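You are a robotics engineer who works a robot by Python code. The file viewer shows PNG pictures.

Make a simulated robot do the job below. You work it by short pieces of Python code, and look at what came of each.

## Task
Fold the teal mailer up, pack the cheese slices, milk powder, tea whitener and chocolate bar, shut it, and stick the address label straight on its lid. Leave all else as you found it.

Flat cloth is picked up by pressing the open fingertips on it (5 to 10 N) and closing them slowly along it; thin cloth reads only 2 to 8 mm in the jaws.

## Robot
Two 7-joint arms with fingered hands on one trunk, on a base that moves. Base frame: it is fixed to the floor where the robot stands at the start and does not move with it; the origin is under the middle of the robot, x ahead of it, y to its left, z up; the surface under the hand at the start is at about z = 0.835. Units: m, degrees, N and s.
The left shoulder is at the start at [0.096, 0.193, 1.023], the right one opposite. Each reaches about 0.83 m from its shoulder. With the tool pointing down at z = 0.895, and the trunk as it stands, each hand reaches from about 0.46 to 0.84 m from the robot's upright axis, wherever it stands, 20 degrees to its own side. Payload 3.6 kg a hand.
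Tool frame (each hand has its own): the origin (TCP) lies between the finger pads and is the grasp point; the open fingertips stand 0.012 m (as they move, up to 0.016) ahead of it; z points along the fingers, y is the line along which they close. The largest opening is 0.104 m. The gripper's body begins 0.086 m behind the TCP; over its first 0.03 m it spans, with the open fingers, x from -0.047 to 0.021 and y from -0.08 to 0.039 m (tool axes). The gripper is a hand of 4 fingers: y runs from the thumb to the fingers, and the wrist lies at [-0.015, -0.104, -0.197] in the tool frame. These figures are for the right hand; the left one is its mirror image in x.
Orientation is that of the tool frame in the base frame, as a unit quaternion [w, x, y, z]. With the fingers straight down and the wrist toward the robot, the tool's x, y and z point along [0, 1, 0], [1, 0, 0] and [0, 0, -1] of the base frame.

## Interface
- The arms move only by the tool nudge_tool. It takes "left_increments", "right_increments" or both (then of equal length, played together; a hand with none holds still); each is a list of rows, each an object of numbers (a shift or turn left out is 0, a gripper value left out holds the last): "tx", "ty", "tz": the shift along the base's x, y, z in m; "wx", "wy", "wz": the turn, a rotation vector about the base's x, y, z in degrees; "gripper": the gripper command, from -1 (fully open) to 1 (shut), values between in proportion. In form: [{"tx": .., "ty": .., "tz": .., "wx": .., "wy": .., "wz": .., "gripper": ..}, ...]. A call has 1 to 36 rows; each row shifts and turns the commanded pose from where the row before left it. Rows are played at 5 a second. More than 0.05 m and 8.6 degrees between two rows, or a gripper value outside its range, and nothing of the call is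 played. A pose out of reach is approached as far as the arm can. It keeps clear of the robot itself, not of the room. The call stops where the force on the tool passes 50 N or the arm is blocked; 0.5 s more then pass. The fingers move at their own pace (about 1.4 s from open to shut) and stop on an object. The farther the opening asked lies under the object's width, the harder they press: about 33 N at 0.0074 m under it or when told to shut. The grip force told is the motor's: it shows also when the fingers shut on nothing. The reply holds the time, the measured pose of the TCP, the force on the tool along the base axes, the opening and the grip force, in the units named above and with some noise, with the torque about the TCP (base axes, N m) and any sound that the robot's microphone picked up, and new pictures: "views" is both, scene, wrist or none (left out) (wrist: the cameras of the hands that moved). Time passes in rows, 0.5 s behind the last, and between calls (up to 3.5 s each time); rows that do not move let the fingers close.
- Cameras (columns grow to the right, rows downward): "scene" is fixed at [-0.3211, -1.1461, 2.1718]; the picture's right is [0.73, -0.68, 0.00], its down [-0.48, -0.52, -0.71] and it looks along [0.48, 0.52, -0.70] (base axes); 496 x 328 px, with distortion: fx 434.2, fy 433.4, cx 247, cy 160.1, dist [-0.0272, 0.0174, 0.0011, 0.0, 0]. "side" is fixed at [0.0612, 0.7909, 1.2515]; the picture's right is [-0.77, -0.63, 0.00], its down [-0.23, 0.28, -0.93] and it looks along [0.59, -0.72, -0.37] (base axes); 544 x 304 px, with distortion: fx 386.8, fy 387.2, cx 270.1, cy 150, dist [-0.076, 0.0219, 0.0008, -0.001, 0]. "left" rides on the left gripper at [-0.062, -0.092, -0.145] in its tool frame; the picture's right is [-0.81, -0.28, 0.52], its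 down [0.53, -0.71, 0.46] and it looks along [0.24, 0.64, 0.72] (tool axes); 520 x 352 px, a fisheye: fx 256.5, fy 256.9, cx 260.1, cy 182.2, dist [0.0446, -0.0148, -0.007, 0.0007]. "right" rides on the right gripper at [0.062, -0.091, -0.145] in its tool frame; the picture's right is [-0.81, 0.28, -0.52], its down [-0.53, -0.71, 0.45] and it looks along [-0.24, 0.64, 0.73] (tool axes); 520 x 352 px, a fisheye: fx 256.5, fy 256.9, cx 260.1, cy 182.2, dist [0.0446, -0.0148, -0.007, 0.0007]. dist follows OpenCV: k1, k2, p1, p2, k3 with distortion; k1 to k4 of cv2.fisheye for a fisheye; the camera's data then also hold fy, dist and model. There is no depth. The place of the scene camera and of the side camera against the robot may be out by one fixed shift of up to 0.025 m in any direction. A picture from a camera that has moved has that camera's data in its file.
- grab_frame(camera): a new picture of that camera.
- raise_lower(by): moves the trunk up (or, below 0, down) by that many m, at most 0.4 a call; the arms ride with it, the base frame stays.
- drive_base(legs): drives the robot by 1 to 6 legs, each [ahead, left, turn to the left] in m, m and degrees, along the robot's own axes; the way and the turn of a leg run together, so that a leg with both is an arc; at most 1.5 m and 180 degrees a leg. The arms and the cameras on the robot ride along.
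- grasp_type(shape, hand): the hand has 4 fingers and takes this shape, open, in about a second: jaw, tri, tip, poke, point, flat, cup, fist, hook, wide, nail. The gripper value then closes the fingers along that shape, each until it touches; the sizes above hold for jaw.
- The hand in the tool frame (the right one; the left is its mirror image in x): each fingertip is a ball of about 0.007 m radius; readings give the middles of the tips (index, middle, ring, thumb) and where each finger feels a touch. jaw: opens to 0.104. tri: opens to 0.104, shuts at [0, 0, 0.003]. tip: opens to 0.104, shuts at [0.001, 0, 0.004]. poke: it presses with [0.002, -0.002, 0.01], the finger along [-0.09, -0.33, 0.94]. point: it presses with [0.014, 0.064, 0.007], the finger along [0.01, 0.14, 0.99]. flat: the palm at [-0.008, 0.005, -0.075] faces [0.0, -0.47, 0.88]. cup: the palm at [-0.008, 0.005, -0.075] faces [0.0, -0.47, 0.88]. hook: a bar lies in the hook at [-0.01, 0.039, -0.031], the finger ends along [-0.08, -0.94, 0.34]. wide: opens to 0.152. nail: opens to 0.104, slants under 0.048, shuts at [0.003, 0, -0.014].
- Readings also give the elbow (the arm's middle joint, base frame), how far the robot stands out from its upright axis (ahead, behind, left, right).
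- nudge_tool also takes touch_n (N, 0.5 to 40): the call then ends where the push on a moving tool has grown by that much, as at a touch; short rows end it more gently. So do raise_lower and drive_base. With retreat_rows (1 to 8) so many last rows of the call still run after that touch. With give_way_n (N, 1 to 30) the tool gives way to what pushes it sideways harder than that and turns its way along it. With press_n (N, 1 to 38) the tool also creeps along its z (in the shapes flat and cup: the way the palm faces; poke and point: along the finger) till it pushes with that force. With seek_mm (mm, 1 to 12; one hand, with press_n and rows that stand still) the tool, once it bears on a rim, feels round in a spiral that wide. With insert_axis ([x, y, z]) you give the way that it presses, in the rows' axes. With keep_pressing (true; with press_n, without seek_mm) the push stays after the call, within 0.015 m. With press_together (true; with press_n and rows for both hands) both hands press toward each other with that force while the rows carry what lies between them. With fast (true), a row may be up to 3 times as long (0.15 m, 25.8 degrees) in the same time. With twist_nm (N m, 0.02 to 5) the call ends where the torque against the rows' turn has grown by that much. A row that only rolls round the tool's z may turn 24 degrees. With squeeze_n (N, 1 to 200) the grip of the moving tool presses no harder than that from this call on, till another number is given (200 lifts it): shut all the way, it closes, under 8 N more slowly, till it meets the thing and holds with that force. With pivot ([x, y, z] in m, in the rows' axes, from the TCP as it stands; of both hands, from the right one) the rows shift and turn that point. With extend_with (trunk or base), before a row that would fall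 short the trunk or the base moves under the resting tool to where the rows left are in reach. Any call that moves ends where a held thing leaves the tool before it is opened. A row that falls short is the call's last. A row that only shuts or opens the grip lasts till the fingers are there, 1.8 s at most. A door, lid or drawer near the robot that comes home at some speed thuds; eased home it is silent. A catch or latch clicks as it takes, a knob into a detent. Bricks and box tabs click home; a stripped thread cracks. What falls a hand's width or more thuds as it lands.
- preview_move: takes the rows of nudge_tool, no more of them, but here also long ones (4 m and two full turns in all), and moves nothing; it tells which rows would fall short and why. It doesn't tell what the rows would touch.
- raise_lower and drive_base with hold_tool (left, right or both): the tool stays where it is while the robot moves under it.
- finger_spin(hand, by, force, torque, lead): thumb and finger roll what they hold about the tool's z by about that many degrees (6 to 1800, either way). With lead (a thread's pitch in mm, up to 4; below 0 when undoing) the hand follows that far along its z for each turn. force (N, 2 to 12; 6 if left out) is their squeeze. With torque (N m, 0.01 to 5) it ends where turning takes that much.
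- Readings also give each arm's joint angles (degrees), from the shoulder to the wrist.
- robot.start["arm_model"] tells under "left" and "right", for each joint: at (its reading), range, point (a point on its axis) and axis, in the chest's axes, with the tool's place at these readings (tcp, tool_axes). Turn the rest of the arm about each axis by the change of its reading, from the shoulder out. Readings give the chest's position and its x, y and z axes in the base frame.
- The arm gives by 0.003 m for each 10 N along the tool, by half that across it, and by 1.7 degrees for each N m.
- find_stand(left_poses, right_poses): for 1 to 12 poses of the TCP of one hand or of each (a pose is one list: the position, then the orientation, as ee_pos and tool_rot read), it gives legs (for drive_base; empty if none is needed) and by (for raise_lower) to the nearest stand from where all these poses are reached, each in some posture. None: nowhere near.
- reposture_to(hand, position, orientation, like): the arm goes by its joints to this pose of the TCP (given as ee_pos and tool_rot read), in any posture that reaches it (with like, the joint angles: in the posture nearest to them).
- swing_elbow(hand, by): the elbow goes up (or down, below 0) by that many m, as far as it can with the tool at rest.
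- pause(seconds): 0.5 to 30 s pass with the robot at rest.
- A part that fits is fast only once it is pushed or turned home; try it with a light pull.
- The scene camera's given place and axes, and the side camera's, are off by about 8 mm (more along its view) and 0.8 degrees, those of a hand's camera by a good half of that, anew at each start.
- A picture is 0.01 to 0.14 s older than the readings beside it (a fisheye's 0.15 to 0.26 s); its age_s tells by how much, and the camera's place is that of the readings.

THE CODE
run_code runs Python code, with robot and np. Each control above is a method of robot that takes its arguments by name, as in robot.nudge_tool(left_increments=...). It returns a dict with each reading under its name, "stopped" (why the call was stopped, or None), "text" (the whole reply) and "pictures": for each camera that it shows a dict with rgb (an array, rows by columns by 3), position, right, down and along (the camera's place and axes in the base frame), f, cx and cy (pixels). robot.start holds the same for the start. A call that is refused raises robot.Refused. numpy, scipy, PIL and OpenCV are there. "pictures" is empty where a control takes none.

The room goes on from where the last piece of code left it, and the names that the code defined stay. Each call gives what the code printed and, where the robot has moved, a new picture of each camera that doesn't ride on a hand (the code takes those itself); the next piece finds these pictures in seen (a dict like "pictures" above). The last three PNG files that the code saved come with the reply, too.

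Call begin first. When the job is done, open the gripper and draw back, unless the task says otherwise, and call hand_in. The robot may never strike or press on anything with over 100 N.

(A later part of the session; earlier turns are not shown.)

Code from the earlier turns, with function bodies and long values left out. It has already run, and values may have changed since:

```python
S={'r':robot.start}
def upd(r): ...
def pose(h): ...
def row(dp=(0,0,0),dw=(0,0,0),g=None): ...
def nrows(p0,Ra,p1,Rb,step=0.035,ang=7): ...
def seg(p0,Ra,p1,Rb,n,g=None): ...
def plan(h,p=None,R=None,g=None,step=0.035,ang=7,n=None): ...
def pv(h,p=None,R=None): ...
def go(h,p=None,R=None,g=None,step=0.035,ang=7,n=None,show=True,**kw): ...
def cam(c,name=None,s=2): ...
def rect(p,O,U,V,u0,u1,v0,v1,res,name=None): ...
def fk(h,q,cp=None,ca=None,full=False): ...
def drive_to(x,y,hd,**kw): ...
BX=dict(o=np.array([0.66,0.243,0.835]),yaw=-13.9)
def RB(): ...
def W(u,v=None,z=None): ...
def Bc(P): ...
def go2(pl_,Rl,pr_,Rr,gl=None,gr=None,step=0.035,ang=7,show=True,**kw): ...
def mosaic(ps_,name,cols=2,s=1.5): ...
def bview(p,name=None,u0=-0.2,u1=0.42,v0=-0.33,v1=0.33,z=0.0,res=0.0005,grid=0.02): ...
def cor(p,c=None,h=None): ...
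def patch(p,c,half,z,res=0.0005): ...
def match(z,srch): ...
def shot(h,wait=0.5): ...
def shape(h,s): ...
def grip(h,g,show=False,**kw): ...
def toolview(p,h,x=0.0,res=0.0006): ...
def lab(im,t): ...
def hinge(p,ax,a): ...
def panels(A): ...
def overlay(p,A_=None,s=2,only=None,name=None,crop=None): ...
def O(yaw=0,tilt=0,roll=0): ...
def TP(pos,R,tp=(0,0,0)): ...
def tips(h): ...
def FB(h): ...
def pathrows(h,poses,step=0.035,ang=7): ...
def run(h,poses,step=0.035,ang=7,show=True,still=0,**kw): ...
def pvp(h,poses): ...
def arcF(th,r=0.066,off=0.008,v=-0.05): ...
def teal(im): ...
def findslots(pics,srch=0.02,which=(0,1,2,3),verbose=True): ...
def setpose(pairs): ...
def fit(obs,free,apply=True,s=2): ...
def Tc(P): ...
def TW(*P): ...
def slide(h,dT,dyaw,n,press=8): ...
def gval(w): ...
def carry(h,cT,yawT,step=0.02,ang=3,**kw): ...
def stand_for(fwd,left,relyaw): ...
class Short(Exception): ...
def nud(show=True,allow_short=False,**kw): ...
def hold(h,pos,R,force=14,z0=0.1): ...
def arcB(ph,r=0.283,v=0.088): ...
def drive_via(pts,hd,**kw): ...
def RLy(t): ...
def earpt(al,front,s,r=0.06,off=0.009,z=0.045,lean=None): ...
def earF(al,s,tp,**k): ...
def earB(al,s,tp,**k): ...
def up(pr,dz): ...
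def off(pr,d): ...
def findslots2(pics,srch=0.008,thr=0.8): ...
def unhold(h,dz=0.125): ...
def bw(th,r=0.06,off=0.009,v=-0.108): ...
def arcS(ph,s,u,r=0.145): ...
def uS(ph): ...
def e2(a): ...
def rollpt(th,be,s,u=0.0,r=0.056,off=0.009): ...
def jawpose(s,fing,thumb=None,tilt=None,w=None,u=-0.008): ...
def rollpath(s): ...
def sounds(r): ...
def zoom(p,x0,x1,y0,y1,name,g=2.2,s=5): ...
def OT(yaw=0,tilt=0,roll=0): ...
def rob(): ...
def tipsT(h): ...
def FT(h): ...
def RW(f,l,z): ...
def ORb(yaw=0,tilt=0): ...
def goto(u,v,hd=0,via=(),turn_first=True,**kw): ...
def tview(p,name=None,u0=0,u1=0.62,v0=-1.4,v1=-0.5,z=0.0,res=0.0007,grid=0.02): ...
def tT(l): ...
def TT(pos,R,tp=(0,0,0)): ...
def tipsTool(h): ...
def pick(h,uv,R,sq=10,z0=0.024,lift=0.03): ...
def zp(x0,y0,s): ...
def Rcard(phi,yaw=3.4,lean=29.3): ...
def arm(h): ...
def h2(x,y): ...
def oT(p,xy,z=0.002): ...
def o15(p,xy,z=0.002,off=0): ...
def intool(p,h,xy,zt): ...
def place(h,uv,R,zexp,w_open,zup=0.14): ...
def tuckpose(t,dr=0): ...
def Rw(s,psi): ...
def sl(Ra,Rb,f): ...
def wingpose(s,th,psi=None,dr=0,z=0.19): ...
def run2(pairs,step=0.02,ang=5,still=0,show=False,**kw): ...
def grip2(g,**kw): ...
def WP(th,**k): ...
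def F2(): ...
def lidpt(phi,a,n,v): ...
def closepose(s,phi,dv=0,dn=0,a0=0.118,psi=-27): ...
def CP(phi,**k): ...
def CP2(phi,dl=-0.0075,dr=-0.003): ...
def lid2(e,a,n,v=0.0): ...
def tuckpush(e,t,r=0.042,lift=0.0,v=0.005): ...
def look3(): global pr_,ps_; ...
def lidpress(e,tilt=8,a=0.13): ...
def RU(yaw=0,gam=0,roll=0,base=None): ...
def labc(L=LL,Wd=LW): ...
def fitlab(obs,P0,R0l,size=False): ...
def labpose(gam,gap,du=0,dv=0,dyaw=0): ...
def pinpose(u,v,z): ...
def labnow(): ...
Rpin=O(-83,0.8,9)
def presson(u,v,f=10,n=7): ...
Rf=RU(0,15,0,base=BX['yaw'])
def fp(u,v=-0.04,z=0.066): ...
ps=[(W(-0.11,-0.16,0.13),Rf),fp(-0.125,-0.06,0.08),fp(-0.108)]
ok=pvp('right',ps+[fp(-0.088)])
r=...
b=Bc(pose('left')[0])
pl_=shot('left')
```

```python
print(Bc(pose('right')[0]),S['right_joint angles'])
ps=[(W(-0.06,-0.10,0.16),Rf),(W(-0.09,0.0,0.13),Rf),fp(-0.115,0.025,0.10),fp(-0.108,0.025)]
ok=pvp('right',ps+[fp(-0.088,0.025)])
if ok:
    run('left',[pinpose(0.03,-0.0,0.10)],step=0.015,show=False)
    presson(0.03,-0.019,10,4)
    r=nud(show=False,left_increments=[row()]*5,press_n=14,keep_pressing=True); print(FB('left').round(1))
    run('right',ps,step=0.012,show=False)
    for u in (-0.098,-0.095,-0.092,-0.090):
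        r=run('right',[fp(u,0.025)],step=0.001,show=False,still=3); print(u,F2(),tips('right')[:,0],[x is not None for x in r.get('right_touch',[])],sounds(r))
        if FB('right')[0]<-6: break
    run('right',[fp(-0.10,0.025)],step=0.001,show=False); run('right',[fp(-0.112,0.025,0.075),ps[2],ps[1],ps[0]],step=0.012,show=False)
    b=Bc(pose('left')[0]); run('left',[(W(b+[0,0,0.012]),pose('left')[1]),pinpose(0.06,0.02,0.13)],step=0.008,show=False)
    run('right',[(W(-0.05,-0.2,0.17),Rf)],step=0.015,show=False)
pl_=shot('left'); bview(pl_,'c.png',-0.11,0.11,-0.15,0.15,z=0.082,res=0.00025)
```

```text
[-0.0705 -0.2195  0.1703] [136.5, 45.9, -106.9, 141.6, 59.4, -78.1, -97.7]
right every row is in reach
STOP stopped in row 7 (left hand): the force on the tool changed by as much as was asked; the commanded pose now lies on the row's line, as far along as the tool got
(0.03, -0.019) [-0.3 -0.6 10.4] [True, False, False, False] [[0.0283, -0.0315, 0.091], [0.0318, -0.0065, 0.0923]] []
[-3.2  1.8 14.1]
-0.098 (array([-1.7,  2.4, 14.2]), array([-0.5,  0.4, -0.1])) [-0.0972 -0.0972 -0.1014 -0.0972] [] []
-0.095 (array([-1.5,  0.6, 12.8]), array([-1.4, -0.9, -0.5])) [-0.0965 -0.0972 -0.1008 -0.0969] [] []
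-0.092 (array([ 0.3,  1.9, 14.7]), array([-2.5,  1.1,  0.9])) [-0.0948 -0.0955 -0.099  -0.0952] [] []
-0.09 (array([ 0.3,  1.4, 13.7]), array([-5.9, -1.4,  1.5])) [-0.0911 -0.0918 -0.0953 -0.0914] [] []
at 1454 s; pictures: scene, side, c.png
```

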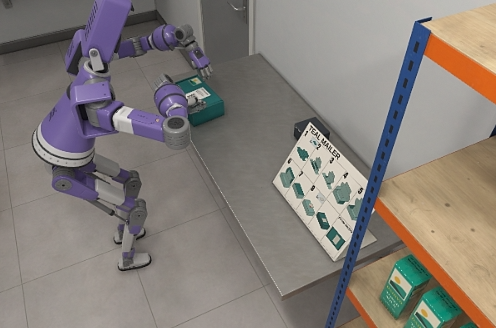

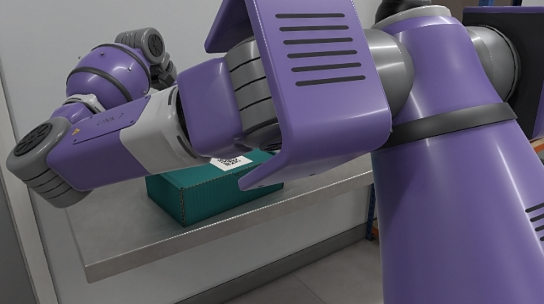

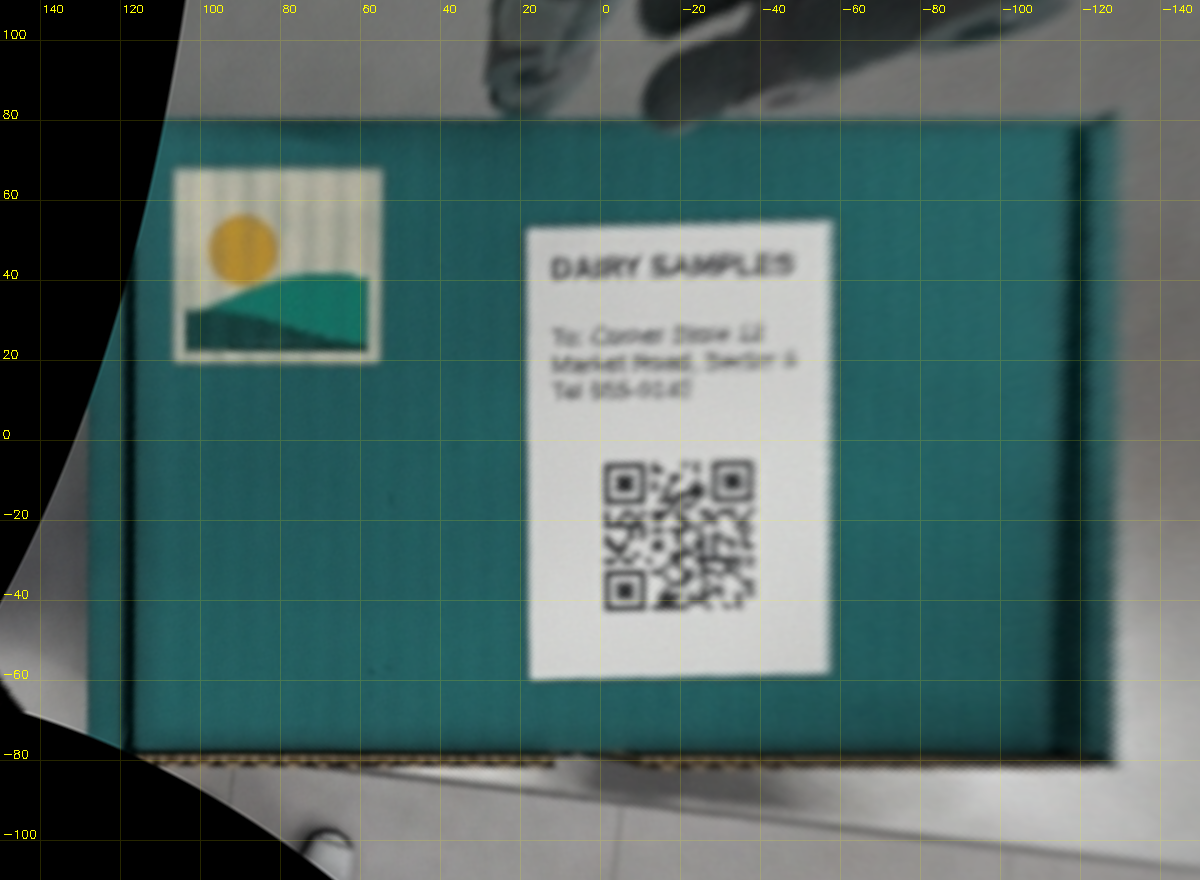

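```python
run('left',[(W(0.08,0.07,0.19),Rpin,-1)],step=0.02,show=False)
run('right',[(W(-0.03,-0.22,0.21),Rf,-1)],step=0.02,show=False)
pl_=shot('left'); PF1=pl_
r=upd(robot.drive_base(legs=[[-0.30,-0.22,0]])); print(r['stopped'],rob(),Tc(pose('left')[0]),Tc(pose('right')[0]),S['left_grip_width'],S['right_grip_width'])
upd(robot.pause(seconds=20))
ps_=shot('side',0); zoom(ps_,130,300,120,240,'a.png',g=1.7,s=7)
pl_=shot('left',0); pr_=shot('right',0); mosaic([pl_,pr_],'m.png')
tview(pr_,'b.png',0.0,0.6,-1.38,-0.6,z=0.005,res=0.0007)
```

```text
None [-0.7101 -0.5395 -7.85  ] [-0.1426 -0.3962  0.1906] [-0.22   -0.6969  0.2099] 0.0979 0.0979
at 1480 s; pictures: scene, side, a.png, m.png, b.png
```

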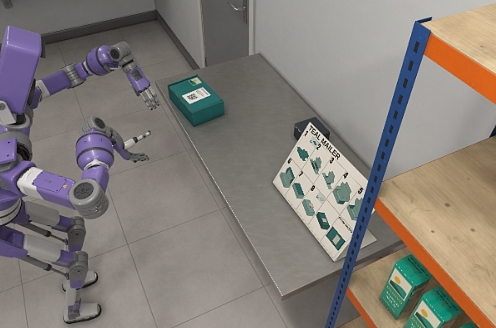

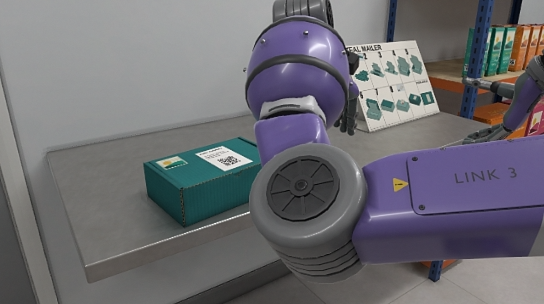

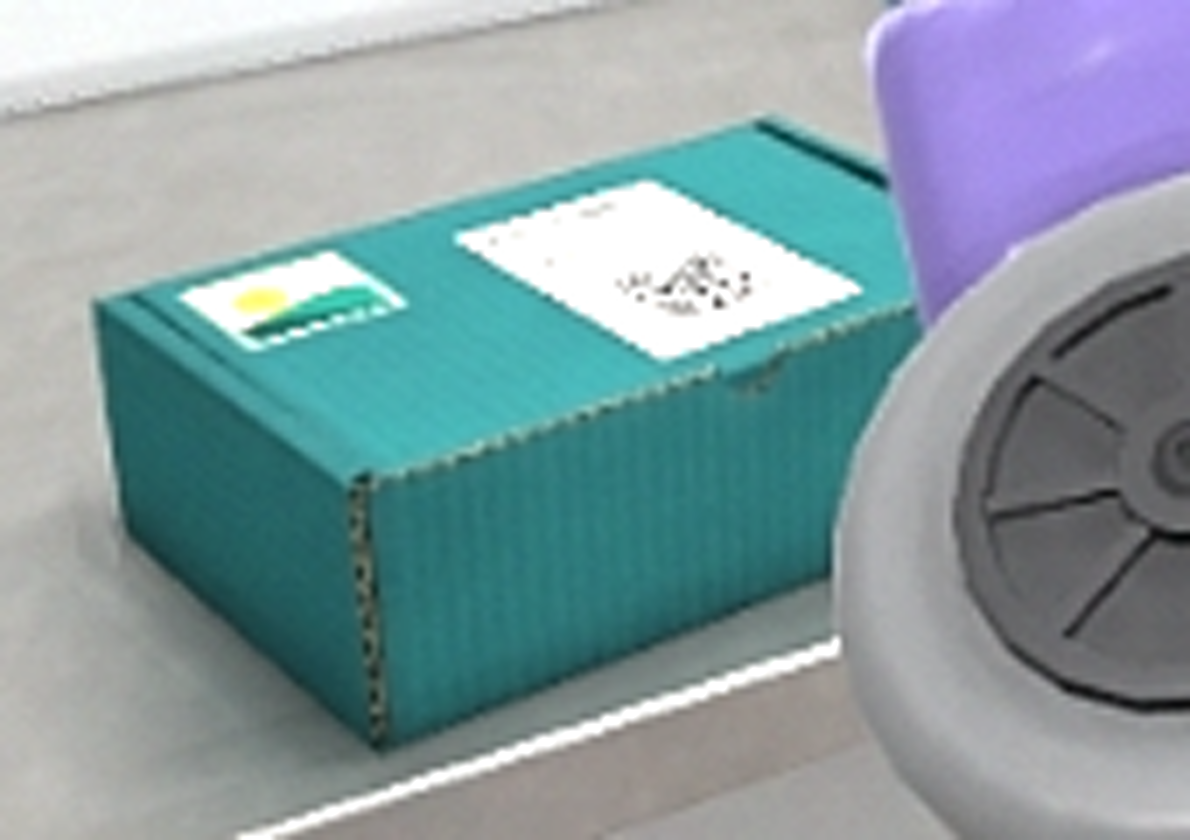

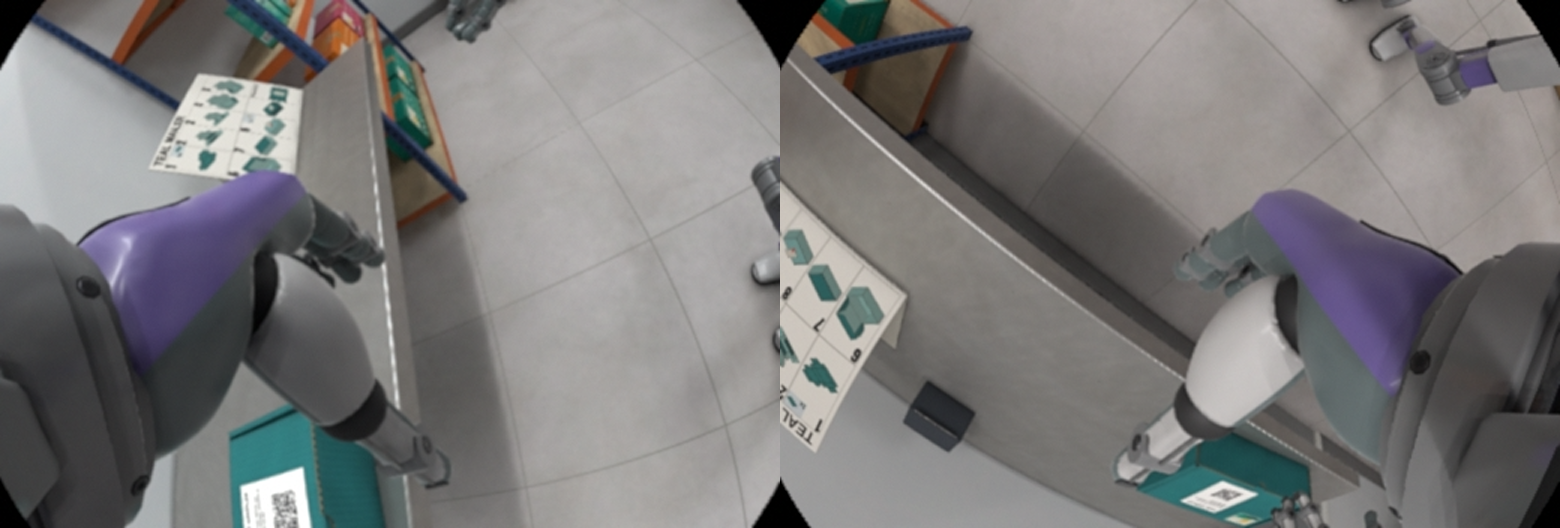

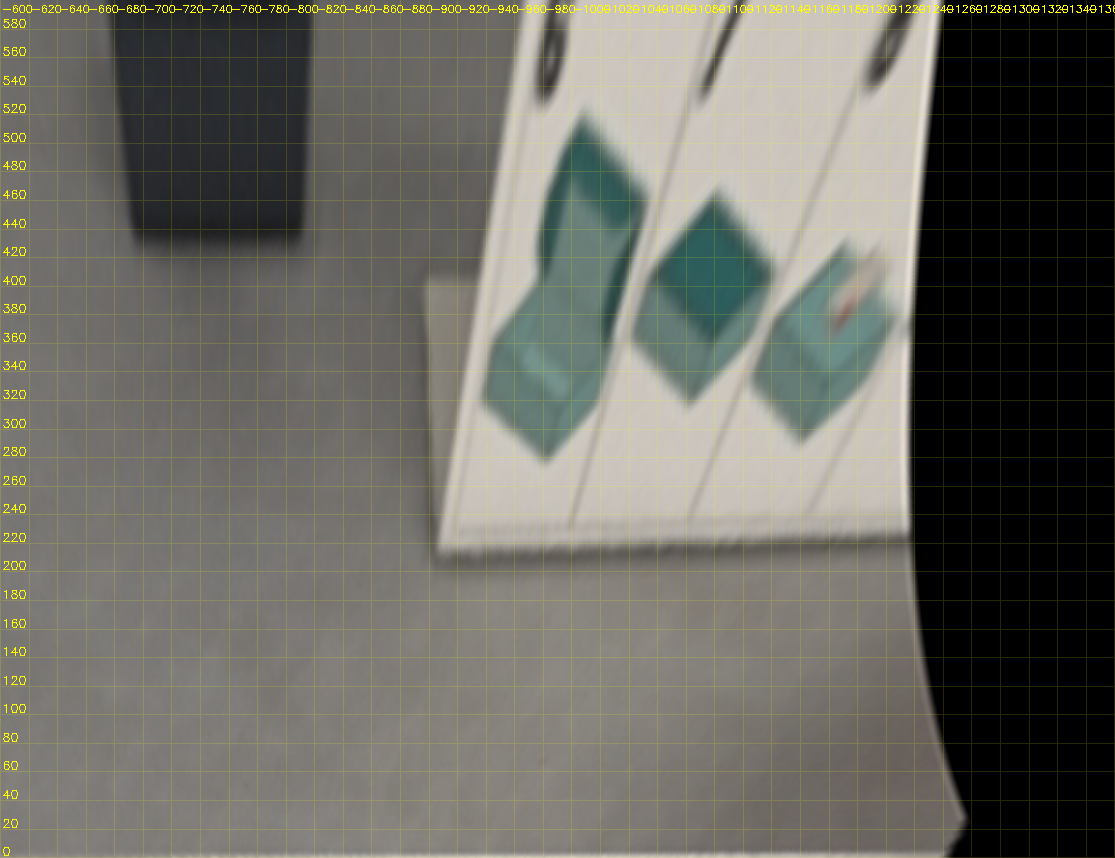

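Request:
hand_in()

```text
Handed in.
```

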